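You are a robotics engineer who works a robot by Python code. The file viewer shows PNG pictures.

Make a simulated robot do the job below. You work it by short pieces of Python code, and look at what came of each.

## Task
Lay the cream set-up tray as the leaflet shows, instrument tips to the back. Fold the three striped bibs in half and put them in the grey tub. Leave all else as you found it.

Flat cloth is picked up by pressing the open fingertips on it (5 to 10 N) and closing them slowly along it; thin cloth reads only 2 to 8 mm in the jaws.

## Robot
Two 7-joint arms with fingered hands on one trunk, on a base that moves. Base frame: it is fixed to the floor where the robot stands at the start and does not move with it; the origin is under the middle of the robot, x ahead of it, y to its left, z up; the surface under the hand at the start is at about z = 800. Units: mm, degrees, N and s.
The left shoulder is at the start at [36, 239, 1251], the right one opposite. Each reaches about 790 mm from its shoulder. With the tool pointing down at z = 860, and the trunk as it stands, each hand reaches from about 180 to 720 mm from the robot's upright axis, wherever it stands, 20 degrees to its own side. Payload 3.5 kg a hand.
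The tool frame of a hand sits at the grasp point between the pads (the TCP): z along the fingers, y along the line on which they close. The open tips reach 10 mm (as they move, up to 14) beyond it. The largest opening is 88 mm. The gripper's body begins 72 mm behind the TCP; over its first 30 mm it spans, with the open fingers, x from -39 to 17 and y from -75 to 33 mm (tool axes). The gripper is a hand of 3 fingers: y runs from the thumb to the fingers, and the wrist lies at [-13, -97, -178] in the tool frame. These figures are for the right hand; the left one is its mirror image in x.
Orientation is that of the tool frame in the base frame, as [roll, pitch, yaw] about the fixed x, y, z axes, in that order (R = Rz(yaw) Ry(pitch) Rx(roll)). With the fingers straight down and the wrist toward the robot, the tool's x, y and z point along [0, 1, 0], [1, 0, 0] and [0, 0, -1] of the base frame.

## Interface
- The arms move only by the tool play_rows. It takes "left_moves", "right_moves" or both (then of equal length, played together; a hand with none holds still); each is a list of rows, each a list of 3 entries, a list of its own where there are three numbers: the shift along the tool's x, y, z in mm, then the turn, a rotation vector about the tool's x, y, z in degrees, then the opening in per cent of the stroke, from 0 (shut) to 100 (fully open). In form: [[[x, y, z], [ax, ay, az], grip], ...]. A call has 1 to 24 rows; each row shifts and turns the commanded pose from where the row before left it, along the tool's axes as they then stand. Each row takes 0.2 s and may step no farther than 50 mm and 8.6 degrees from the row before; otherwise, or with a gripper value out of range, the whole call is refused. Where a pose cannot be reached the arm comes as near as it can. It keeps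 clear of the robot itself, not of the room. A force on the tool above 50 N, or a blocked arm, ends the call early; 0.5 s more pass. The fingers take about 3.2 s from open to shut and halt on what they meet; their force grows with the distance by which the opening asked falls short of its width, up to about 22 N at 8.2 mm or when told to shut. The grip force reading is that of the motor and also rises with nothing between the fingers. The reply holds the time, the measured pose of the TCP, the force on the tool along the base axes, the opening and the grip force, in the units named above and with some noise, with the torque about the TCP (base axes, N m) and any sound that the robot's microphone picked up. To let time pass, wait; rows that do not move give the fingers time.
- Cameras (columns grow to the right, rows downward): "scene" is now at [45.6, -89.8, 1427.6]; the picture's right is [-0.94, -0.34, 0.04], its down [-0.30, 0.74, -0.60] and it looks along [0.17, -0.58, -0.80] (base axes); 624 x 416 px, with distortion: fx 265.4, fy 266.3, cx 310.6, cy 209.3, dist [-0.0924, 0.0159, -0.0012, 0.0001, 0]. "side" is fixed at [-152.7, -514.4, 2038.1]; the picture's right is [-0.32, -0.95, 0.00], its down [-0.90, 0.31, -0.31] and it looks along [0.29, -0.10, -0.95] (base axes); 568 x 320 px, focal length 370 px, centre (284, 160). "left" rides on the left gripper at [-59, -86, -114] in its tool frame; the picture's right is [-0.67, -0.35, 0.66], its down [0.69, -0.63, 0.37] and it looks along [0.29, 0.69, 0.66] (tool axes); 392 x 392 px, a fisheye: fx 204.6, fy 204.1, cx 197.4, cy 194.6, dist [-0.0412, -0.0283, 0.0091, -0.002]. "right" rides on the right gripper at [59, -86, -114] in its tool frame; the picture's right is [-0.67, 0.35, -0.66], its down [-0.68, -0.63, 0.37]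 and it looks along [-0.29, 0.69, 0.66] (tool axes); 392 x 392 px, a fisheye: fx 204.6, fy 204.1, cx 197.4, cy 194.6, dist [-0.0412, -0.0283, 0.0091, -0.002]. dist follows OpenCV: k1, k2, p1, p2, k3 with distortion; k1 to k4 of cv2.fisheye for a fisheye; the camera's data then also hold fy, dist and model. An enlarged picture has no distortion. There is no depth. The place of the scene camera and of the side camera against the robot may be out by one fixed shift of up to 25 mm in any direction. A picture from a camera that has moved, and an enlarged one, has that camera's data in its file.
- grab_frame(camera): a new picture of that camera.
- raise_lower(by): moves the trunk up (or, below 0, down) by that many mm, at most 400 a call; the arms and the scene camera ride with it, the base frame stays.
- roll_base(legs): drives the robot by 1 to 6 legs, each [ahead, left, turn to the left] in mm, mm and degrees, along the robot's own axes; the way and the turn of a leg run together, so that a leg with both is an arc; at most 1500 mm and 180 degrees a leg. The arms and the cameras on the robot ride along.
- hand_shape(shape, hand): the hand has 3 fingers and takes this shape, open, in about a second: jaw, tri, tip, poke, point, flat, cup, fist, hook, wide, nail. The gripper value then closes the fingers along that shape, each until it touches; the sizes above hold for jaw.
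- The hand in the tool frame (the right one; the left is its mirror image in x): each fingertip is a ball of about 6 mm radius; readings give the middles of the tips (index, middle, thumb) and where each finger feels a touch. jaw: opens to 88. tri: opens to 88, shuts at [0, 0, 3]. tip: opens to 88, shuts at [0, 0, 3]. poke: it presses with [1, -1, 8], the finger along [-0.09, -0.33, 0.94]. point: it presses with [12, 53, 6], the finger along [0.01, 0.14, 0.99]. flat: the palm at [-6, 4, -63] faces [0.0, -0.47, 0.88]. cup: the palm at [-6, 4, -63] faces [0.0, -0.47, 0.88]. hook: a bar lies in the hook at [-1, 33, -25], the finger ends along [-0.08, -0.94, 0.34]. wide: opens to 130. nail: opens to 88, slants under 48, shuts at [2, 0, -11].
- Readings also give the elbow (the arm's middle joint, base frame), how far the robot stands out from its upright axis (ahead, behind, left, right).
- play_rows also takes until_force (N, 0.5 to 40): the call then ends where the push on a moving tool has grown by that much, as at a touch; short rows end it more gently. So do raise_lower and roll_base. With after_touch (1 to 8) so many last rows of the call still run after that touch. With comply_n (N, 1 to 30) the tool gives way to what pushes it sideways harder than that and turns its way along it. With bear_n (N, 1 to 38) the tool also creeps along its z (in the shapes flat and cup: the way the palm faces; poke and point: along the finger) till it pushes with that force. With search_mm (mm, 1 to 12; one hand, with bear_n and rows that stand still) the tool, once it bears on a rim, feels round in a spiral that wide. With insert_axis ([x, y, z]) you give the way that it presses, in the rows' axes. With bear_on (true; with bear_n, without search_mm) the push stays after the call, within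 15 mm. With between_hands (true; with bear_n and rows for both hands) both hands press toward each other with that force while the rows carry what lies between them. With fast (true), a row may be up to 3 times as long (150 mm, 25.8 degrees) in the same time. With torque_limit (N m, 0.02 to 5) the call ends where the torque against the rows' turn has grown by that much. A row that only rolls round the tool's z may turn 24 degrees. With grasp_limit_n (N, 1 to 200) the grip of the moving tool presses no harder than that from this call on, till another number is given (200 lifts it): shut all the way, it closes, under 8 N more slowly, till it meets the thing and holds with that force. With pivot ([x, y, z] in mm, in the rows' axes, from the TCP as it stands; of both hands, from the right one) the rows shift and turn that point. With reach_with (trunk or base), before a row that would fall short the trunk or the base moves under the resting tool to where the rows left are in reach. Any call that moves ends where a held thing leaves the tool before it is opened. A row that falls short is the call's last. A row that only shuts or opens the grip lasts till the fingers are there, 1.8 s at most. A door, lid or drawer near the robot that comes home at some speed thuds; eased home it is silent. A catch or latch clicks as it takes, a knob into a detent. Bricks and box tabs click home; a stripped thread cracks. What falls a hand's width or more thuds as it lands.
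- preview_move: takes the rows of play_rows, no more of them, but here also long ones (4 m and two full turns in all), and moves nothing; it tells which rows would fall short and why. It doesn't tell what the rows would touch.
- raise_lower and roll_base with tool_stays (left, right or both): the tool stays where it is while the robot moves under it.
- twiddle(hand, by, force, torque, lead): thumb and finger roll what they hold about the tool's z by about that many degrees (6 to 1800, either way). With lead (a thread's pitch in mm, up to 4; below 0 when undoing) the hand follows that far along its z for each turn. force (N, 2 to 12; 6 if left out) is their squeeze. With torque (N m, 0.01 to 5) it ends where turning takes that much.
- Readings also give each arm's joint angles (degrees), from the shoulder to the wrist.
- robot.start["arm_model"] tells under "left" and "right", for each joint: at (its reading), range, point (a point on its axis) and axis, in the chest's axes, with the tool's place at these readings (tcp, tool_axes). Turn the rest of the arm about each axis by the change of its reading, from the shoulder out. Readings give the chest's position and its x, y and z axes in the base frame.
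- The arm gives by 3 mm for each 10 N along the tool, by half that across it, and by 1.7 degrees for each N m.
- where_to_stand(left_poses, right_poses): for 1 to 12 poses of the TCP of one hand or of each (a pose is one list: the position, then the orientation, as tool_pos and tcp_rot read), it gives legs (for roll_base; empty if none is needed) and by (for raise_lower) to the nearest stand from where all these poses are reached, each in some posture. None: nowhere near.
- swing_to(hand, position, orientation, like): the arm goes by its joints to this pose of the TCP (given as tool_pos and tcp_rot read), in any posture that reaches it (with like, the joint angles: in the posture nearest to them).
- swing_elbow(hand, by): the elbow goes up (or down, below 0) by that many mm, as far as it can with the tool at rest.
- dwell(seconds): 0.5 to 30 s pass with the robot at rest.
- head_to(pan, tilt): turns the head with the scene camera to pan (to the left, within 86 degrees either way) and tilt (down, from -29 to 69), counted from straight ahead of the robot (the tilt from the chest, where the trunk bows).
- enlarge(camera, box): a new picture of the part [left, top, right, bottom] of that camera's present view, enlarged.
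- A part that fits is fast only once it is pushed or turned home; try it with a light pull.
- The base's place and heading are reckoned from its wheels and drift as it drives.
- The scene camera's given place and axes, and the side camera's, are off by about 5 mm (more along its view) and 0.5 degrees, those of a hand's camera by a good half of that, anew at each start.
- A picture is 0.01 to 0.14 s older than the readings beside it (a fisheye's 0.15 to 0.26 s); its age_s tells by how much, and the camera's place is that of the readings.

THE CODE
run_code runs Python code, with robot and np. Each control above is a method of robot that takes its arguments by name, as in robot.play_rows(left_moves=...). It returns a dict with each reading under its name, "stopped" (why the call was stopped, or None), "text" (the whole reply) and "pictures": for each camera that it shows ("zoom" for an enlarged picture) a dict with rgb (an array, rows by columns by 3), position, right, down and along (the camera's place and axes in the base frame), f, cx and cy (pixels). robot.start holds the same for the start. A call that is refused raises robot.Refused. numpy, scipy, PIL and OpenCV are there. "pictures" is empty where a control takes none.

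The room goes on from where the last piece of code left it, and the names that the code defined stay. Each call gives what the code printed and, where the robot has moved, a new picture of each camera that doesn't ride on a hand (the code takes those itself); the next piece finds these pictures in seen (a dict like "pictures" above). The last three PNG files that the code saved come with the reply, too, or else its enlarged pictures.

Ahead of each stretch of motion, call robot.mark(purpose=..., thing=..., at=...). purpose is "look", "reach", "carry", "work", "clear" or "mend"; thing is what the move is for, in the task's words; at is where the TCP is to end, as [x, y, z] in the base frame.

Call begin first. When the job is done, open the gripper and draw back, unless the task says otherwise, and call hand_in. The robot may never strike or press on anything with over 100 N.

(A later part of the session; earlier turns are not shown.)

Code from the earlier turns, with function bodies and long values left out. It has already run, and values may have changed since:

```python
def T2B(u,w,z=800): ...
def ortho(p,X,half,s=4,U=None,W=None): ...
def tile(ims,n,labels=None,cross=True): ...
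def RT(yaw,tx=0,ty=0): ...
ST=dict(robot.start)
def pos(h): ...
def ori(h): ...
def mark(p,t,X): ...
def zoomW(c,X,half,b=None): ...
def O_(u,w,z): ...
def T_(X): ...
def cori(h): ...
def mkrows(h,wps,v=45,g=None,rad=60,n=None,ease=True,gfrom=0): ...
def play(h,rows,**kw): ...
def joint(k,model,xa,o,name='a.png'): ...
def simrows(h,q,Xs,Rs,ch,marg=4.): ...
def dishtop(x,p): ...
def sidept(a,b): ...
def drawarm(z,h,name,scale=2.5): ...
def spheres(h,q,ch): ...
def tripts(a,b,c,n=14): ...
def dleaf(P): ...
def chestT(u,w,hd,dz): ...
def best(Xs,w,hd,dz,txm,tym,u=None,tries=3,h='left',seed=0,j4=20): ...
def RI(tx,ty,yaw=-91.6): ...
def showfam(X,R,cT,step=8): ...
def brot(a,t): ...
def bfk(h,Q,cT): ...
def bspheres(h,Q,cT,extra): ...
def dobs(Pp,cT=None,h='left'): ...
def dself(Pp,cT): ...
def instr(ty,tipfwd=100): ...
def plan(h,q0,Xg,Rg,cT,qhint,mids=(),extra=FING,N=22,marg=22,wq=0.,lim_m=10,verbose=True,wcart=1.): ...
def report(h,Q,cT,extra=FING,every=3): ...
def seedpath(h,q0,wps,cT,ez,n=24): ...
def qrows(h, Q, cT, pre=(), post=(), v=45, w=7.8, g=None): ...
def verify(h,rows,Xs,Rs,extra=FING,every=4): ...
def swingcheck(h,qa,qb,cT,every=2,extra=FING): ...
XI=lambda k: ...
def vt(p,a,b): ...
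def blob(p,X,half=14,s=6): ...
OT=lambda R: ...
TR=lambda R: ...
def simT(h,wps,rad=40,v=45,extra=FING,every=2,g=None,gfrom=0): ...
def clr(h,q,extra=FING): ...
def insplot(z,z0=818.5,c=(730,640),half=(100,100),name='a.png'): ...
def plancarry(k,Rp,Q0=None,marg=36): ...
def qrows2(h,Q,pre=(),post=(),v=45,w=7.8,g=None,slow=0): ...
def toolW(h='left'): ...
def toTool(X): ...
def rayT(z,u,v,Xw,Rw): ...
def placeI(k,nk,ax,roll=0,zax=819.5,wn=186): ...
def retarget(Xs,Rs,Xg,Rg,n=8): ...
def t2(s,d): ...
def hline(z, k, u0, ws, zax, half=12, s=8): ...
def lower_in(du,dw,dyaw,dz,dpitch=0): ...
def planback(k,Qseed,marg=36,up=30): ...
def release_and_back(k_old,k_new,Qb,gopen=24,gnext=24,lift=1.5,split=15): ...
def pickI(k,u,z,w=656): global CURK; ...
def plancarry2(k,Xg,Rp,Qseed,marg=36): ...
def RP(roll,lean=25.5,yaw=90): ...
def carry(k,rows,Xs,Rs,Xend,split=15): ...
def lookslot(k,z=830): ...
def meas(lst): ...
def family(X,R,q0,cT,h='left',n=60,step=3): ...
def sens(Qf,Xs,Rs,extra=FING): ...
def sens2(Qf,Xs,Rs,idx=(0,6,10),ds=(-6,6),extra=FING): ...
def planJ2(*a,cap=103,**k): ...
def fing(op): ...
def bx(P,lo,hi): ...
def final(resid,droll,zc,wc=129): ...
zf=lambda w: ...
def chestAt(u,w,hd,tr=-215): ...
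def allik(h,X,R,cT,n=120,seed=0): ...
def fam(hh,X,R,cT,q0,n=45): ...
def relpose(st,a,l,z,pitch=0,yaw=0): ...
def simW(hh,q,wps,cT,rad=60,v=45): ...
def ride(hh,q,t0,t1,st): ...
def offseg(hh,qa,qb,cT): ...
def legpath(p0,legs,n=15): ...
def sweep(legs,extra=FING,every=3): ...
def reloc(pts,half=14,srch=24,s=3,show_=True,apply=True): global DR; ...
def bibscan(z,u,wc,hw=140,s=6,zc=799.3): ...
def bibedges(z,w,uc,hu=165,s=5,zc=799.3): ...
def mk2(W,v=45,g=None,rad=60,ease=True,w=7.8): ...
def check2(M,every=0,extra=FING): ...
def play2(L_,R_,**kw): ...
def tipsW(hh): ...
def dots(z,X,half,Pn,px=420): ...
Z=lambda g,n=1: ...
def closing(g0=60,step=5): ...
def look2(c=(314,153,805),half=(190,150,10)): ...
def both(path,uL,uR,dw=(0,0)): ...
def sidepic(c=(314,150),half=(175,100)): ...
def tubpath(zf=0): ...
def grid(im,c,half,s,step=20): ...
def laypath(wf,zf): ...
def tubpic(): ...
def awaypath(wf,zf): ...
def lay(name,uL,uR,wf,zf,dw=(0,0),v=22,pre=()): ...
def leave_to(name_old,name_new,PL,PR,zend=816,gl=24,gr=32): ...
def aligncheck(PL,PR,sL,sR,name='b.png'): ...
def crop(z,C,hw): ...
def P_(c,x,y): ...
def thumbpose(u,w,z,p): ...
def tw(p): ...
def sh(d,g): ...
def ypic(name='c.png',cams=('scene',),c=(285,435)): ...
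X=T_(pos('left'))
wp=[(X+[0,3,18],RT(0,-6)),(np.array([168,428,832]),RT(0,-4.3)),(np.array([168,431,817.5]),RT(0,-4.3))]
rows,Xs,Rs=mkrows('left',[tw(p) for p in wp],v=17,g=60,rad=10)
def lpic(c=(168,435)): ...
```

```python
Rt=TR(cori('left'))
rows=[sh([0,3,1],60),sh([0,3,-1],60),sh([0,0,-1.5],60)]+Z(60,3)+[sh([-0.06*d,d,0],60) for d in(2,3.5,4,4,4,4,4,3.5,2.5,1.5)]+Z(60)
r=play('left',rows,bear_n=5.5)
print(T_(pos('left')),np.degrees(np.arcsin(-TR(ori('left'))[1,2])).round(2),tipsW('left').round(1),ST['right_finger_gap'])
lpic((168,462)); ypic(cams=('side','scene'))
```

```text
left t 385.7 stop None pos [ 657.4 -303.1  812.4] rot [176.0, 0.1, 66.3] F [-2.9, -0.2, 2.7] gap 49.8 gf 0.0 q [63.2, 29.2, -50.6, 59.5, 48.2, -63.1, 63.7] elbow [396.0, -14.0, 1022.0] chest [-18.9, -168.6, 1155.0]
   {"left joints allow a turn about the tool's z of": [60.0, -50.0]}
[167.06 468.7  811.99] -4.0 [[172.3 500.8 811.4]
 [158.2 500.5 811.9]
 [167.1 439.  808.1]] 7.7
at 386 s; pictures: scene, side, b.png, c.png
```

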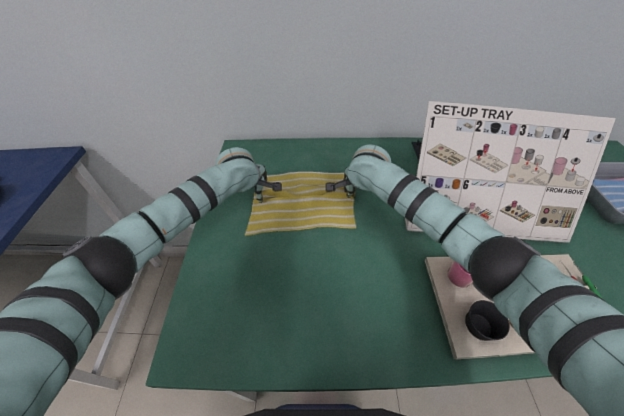

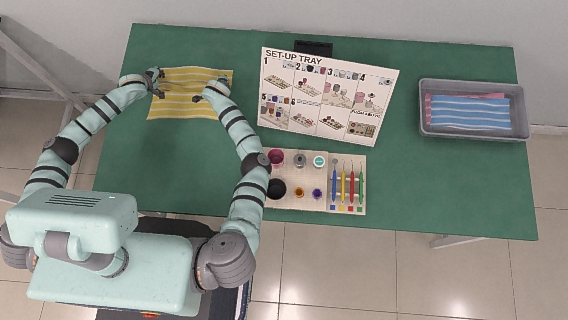

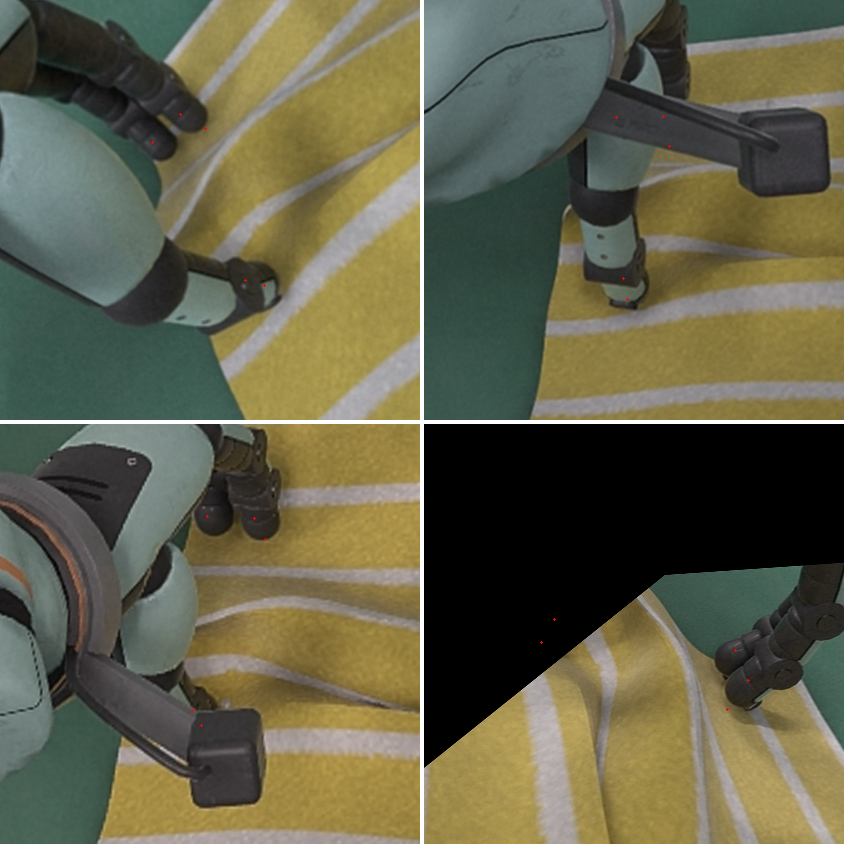

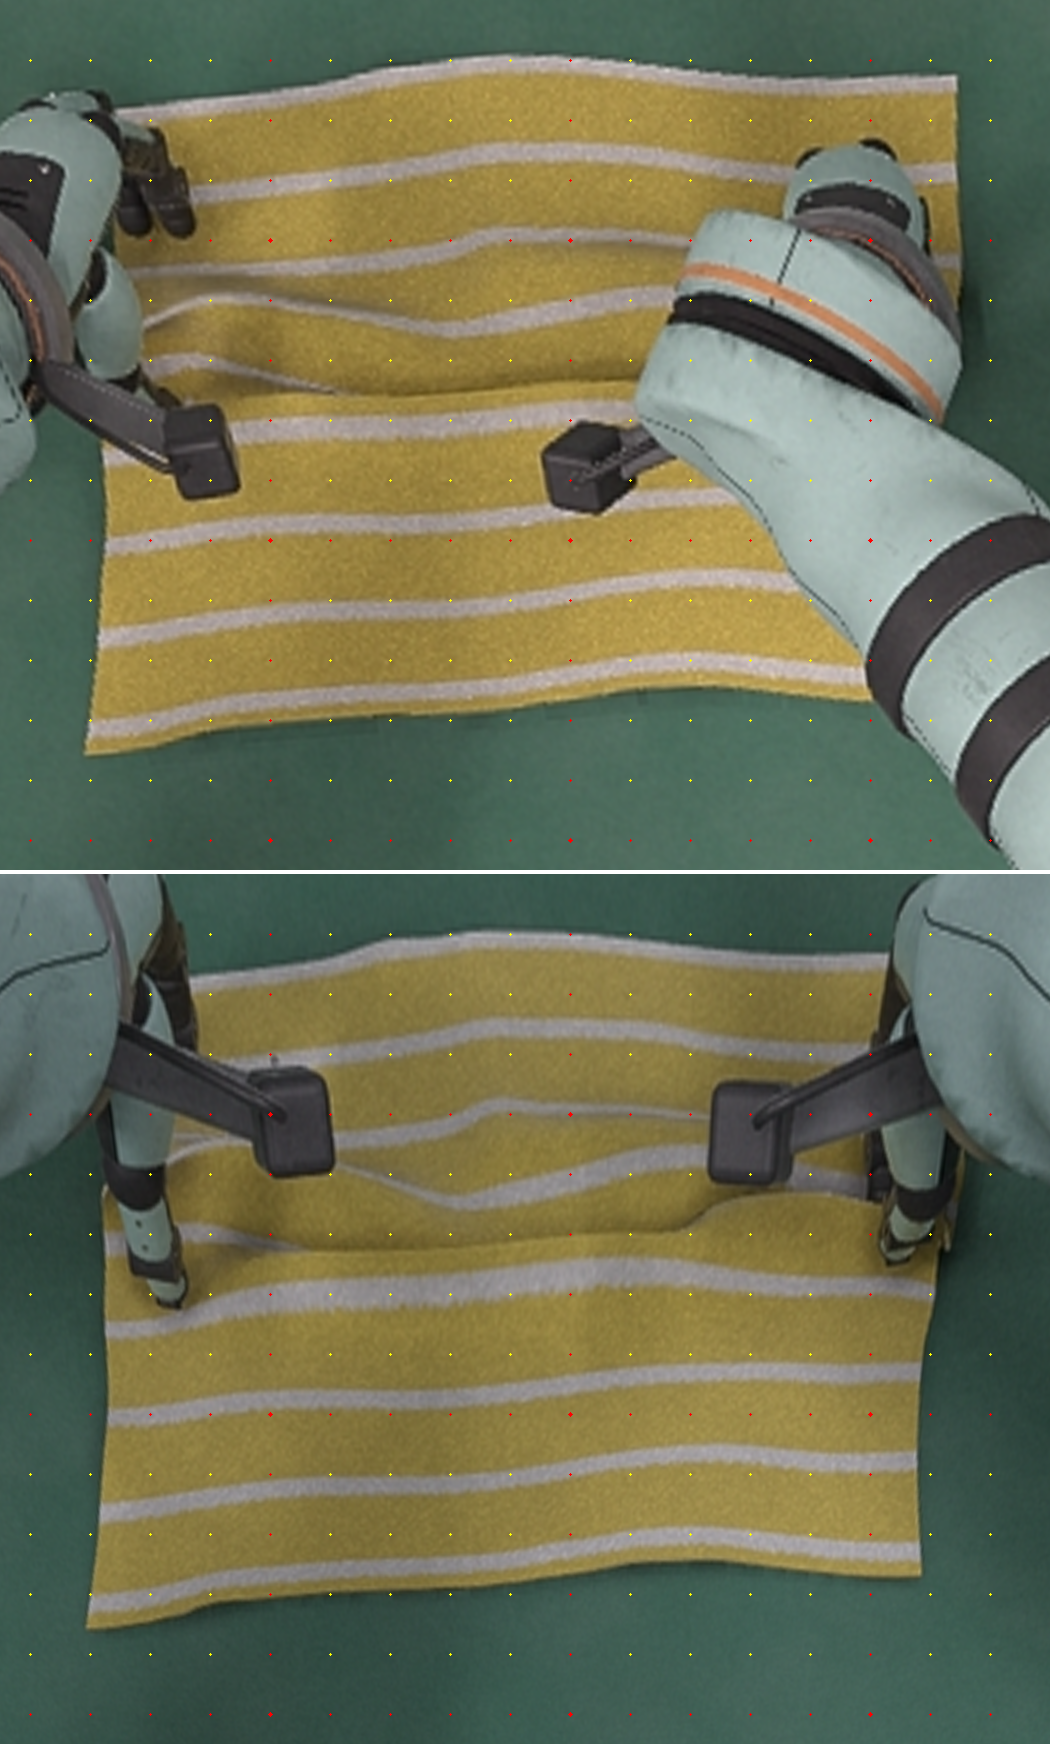

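```python
rows=[[[0,0.5,0.5],[1.0,0,0],60],[[0,0.5,0.5],[1.0,0,0],60]]+Z(60,2)+closing(60,5)
mark('mend','yellow striped bib',O_(167,470,809))
r=play('left',rows,bear_n=6.5,grasp_limit_n=18)
print(ST['left_fingertips'],T_(pos('left')),T_(pos('right')),ST['right_finger_gap'])
lpic((168,465)); ypic(cams=('side','scene'))
```

```text
left t 392.2 stop None pos [ 659.1 -304.9  809.2] rot [177.4, 0.3, 66.3] F [1.3, -2.0, 6.2] gap 7.7 gf 18.3 q [64.0, 28.1, -50.4, 56.6, 50.0, -62.7, 61.4] elbow [396.0, -21.0, 1024.0] chest [-19.0, -169.2, 1155.0]
   {'left_mean force': [-0.57, -0.56, 6.08], 'right_mean force': [-2.24, 1.7, 3.4], "left joints allow a turn about the tool's z of": [50.0, -50.0]}
[[-4.7, 10.4, 2.4], [10.3, 7.8, 0.1], [1.4, -2.2, 0.1]] [168.03 470.98 808.79] [409.8  455.23 808.49] 7.7
at 392 s; pictures: scene, side, b.png, c.png
```

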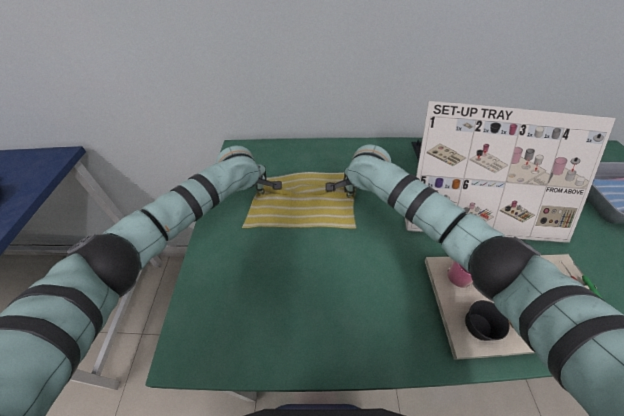

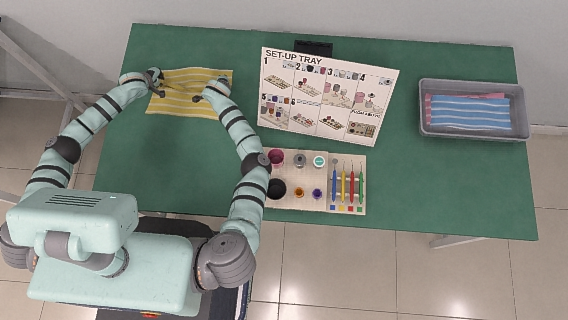

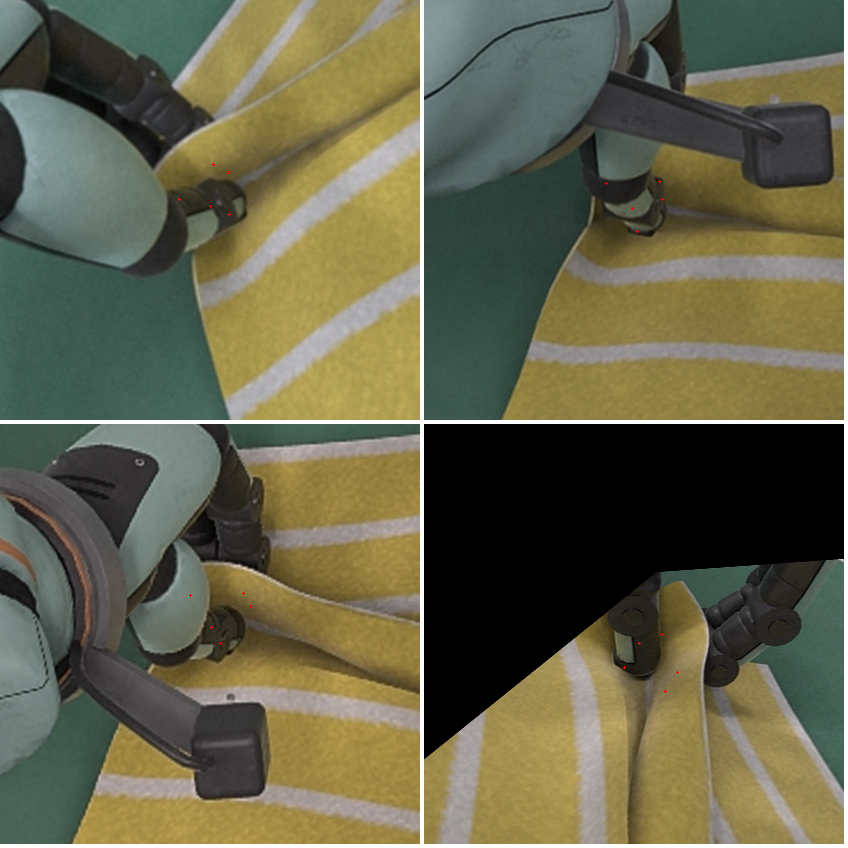

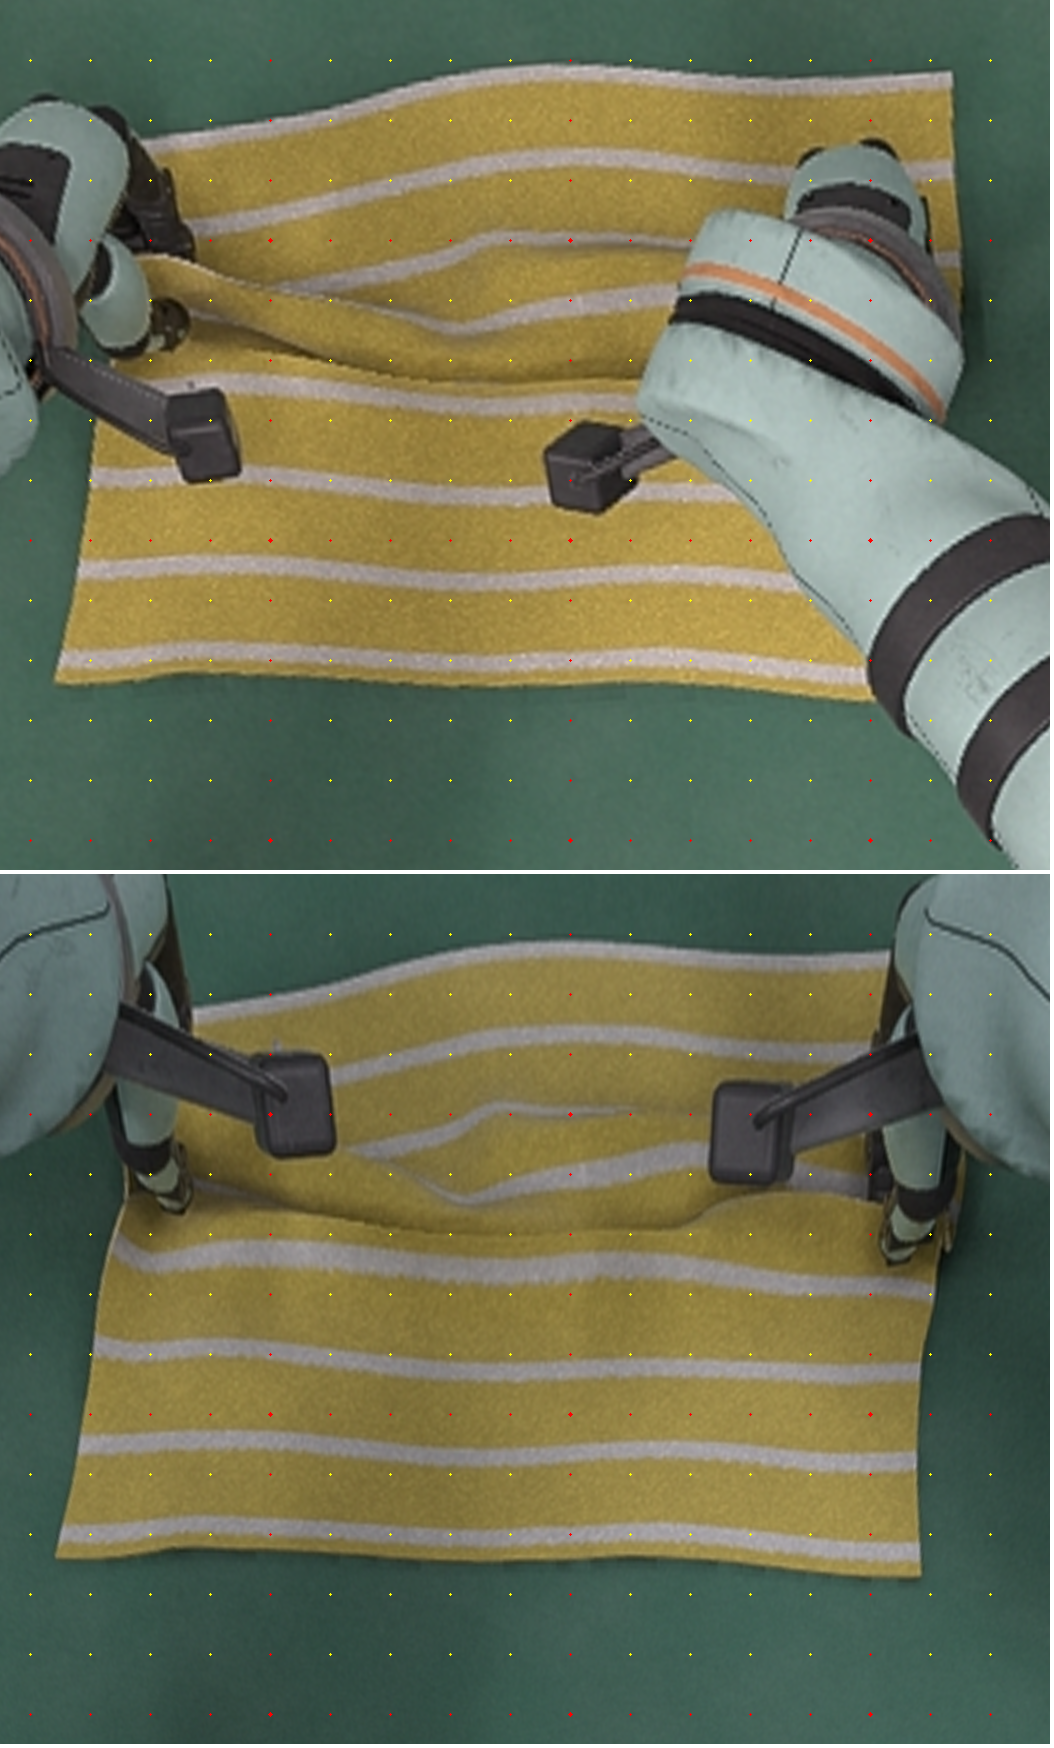

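```python
XL=T_(pos('left')); XR=T_(pos('right'))
tail=[(294,950,-3),(316,898,-3),(358,849,-3),(410,817,-3)]
W={'left':[((168,468,850),RT(0,-2.5)),((168,445,945),RT(0,-3))]+[((168,w,z),RT(0,p)) for w,z,p in tail],
   'right':[((409.8,456,850),RT(0,-1.5)),((410,445,945),RT(0,-3))]+[((410,w,z),RT(0,p)) for w,z,p in tail]}
M2=mk2(W,v=22,rad=[15,35,18,30,30])
print(np.round([T_(x) for x in M2['left'][1]])[:,1:].tolist())
print(np.linalg.norm(np.array(M2['left'][1])-M2['right'][1],axis=1).round(1))
if check2(M2) and len(M2['left'][0])<24:
    mark('work','yellow striped bib',O_(168,410,817))
    r=play2(M2['left'][0]+Z(0),M2['right'][0]+Z(0))
    look2((290,350,805),(190,110,10))
```

```text
[[470.0, 818.0], [469.0, 837.0], [466.0, 858.0], [461.0, 879.0], [456.0, 899.0], [451.0, 920.0], [439.0, 937.0], [420.0, 945.0], [399.0, 947.0], [377.0, 947.0], [356.0, 948.0], [335.0, 949.0], [314.0, 949.0], [299.0, 940.0], [307.0, 920.0], [316.0, 902.0], [328.0, 884.0], [342.0, 868.0], [357.0, 853.0], [373.0, 840.0], [391.0, 829.0], [404.0, 821.0], [410.0, 817.0]]
[242.2 242.1 242.1 242.  242.  242.  242.  242.  242.  242.  242.  242.  242.  242.  242.  242.  242.  242.  242.  242.  242.  242.  242. ]
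left 23 rows, end [ 57.  36. -51.  80.  49. -75.  76.] elbow z min 1006
  min clearance 4 (knot 22, sphere 22), arm 141, self 231, joint margin 26, TCP way 438
right 23 rows, end [ 57.  25. -46.  75.  43. -80.  75.] elbow z min 973
  min clearance 4 (knot 22, sphere 22), arm 63, self 193, joint margin 31, TCP way 434
preview in reach
left T [165.6 409.2 813.5] F [-1.3, -0.8, -1.1] gap 7.4 gf 18.3 q [ 56.  36. -50.  81.  48. -75.  75.] Ez 1006.0
right T [409.8 411.4 815.5] F [-0.3, 1.7, 0.7] gap 6.2 gf 18.0 q [ 56.  24. -44.  75.  42. -80.  74.] Ez 985.0
t 397.8 None {}
at 398 s; pictures: scene, side, a.png, b.png, c.png
```

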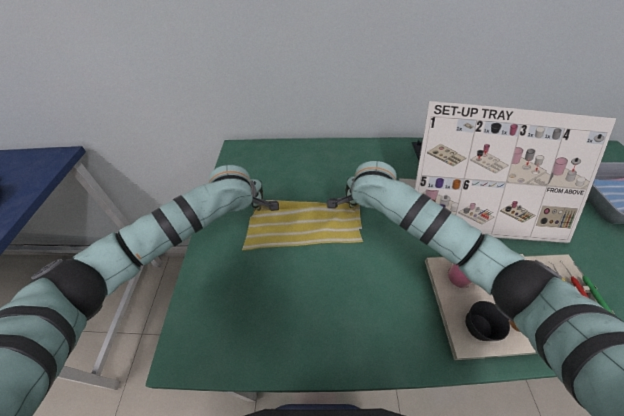

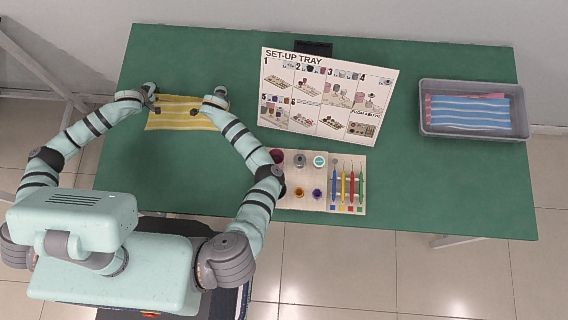

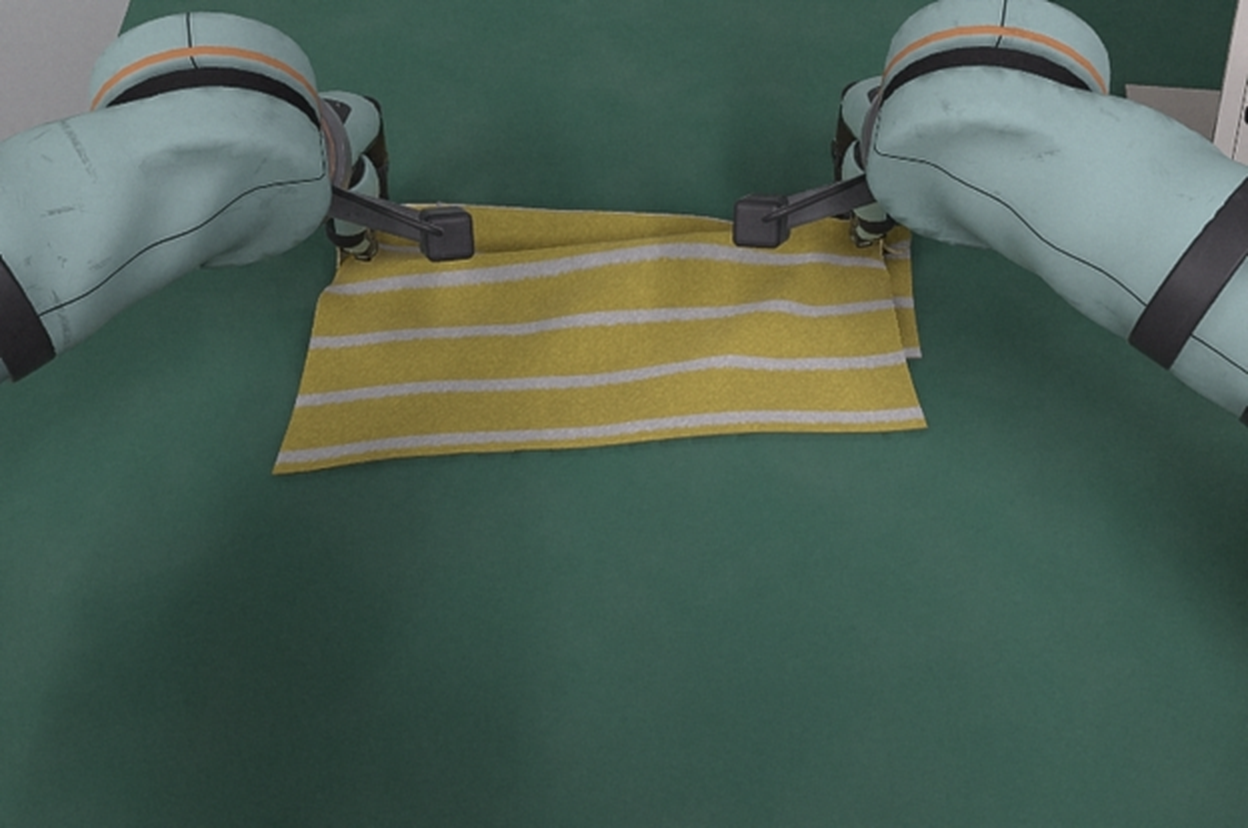

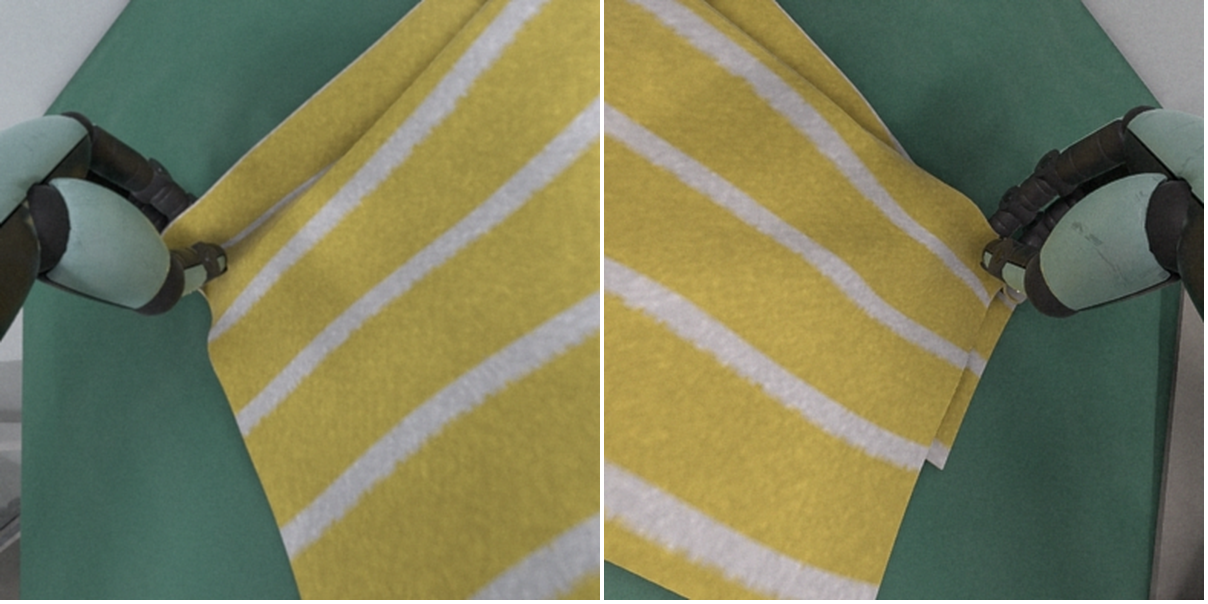

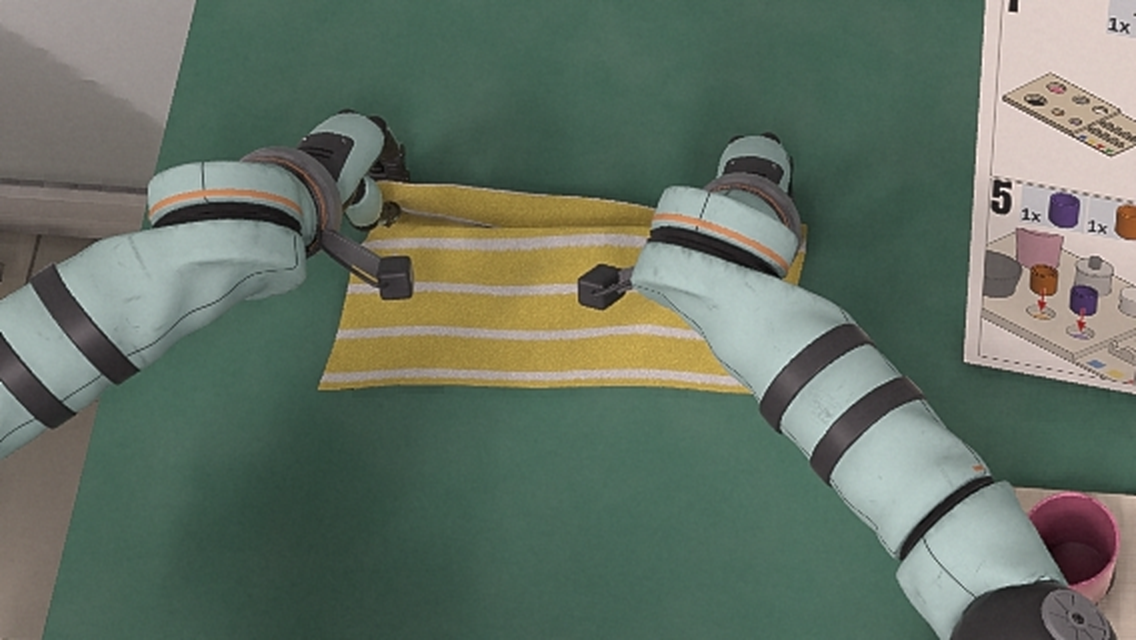

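```python
ypic(cams=('scene','side'),c=(285,360))
C=(425,395,808)
zs={c:zoomW(c,T2B(*C),(50,70,12)) for c in('scene','side','left','right')}
cr={c:crop(zs[c],C,65) for c in zs}
tile([cr[c][0] for c in cr],2,cross=False).save('a.png')
C2=(160,390,808)
zs2={c:zoomW(c,T2B(*C2),(50,70,12)) for c in('scene','side','left','right')}
cr2={c:crop(zs2[c],C2,65) for c in zs2}
tile([cr2[c][0] for c in cr2],2,cross=False).save('b.png')
```

```text
at 398 s; pictures: c.png, a.png, b.png
```

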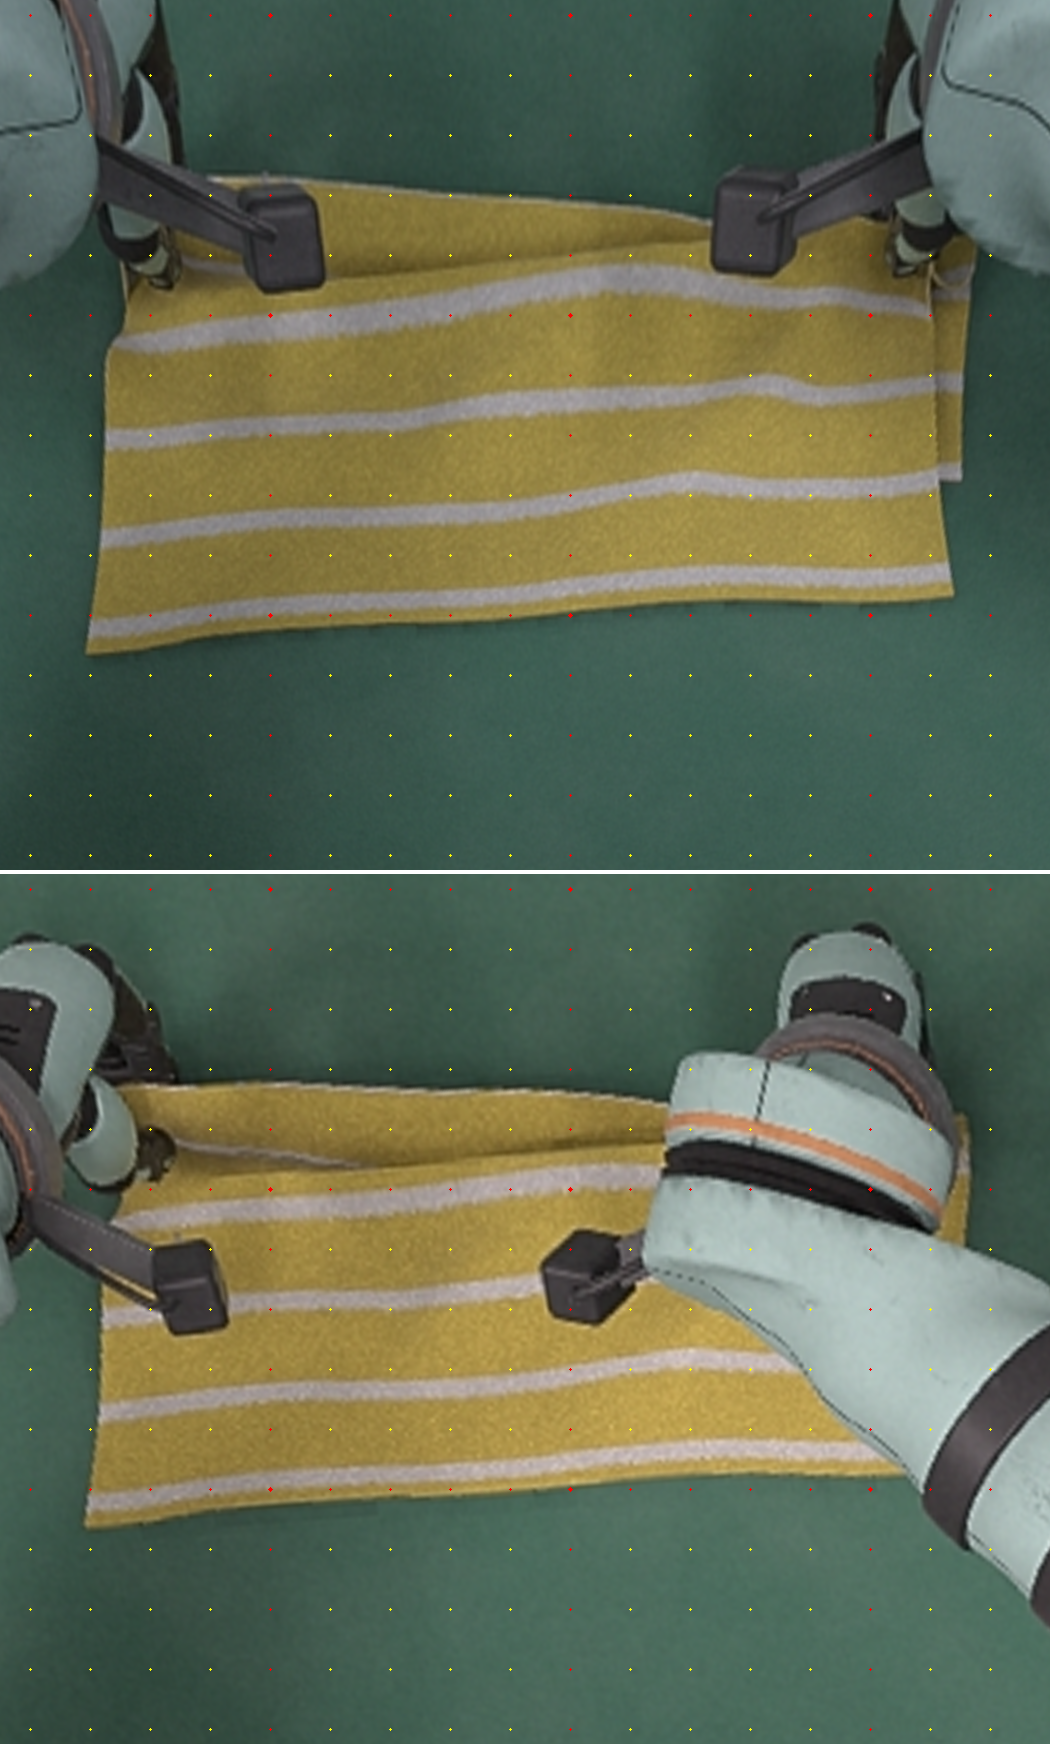

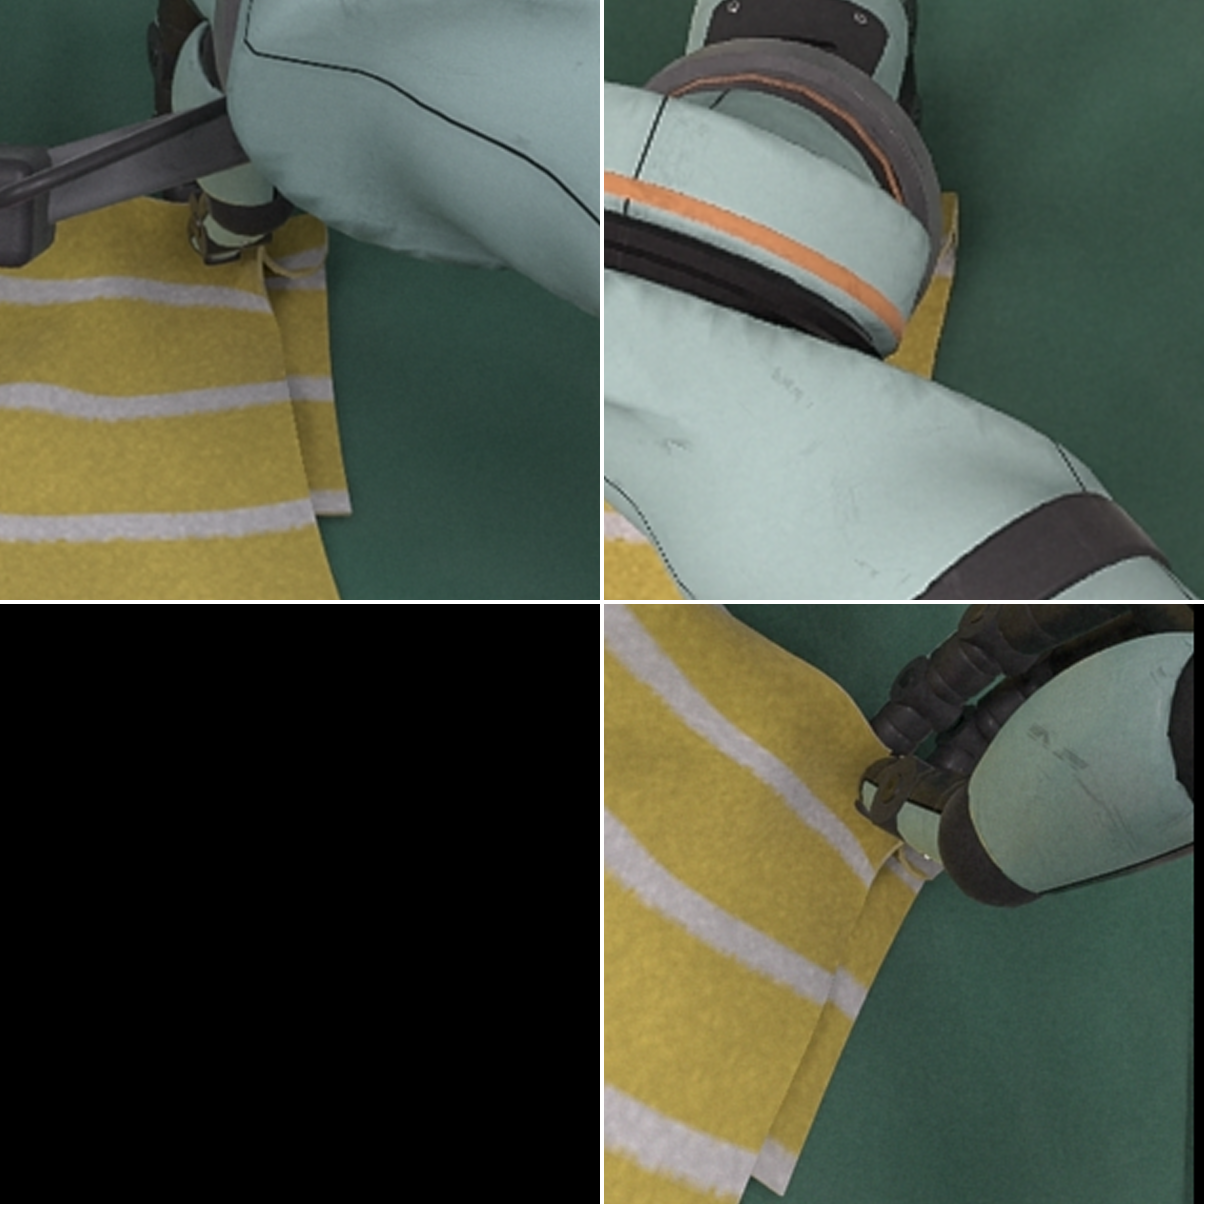

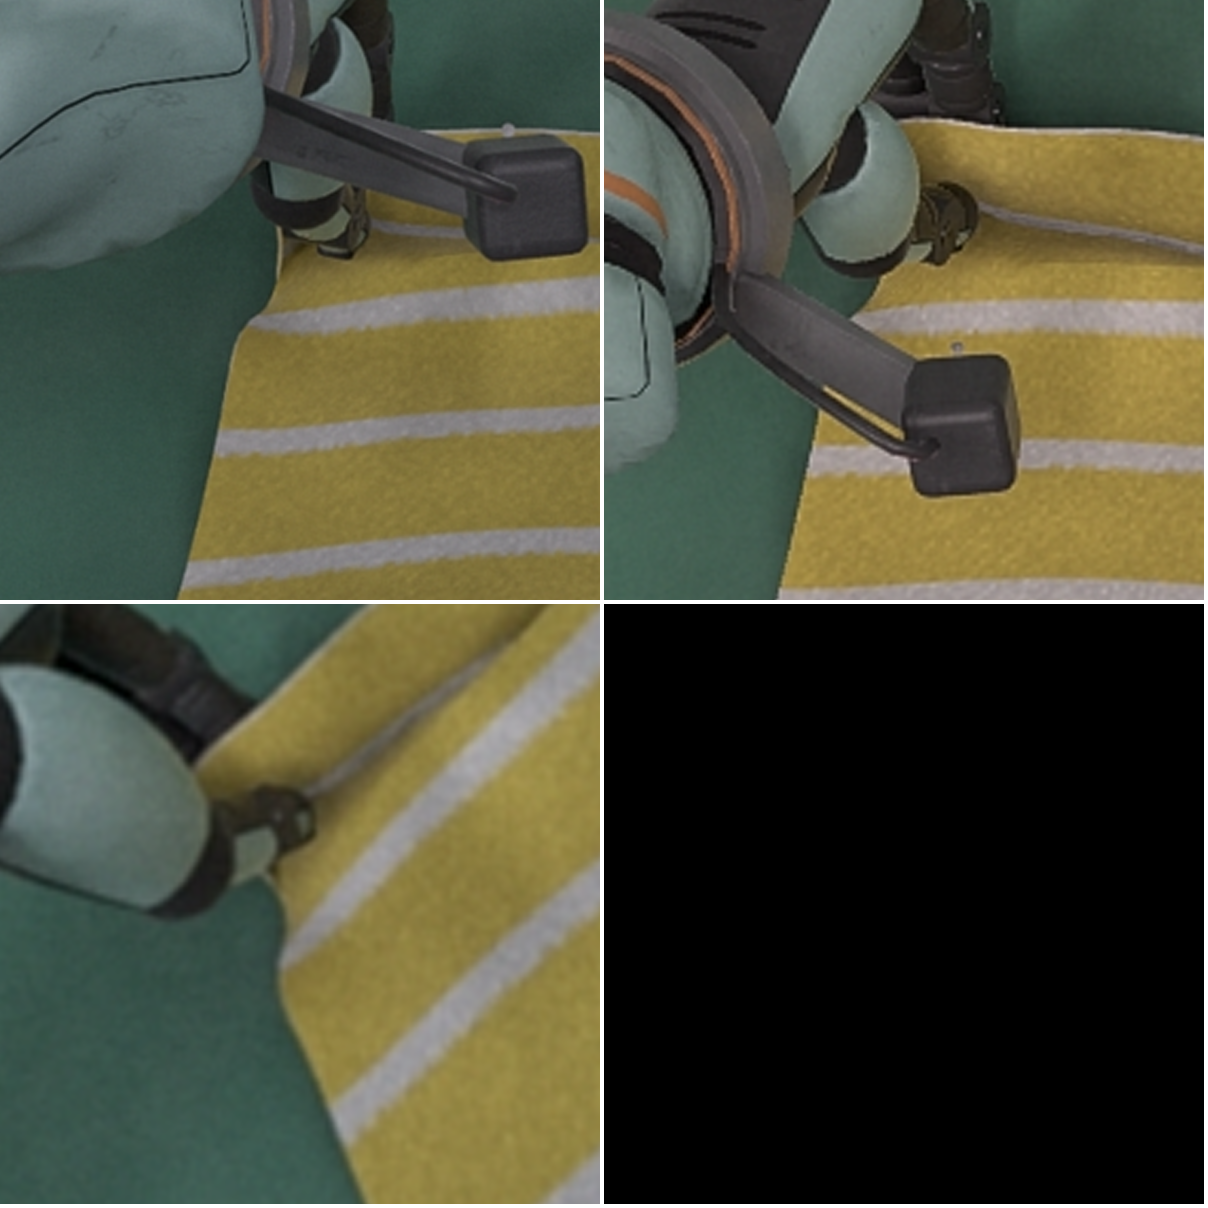

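```python
RL=TR(cori('left')); RR=TR(cori('right'))
def shh(R,d,g,rx=0): return [[float(a) for a in R.T@np.array(d,float)],[rx,0,0],g]
mark('mend','yellow striped bib',O_(166,418,826))
Lr=[shh(RL,[0,0,0],20),shh(RL,[0,4,4],60),shh(RL,[0,5,5],60),shh(RL,[0,3,4],60)]+Z(60,2)
Rr_=[shh(RR,[0,0,0],20),shh(RR,[0,1,4],60),shh(RR,[0,2,4],60),shh(RR,[0,2,3],60)]+Z(60,2)
r=play2(Lr,Rr_)
def ends(wL=395,wR=395):
    global zs,cr,zs2,cr2
    C=(420,wR,808); zs={c:zoomW(c,T2B(*C),(50,70,12)) for c in('scene','right')}; cr={c:crop(zs[c],C,65) for c in zs}
    C2=(165,wL,808); zs2={c:zoomW(c,T2B(*C2),(50,70,12)) for c in('side','left')}; cr2={c:crop(zs2[c],C2,65) for c in zs2}
    tile([cr2['side'][0],cr['scene'][0],cr2['left'][0],cr['right'][0]],2,cross=False).save('a.png')
ends(); ypic(cams=('scene','side'),c=(285,380))
```

```text
left T [165.8 420.9 827.5] F [-1.4, 0.2, -0.7] gap 52.2 gf 0.1 q [ 58.  37. -51.  79.  51. -75.  74.] Ez 1017.0
right T [410.1 416.9 826.2] F [-0.4, 1.2, -2.2] gap 51.4 gf 0.0 q [ 58.  25. -45.  75.  44. -81.  74.] Ez 993.0
t 399.9 None {'left_mean force': [-1.26, 0.2, -0.94], 'right_mean force': [-0.35, 1.32, -1.93]}
at 400 s; pictures: scene, side, a.png, c.png
```

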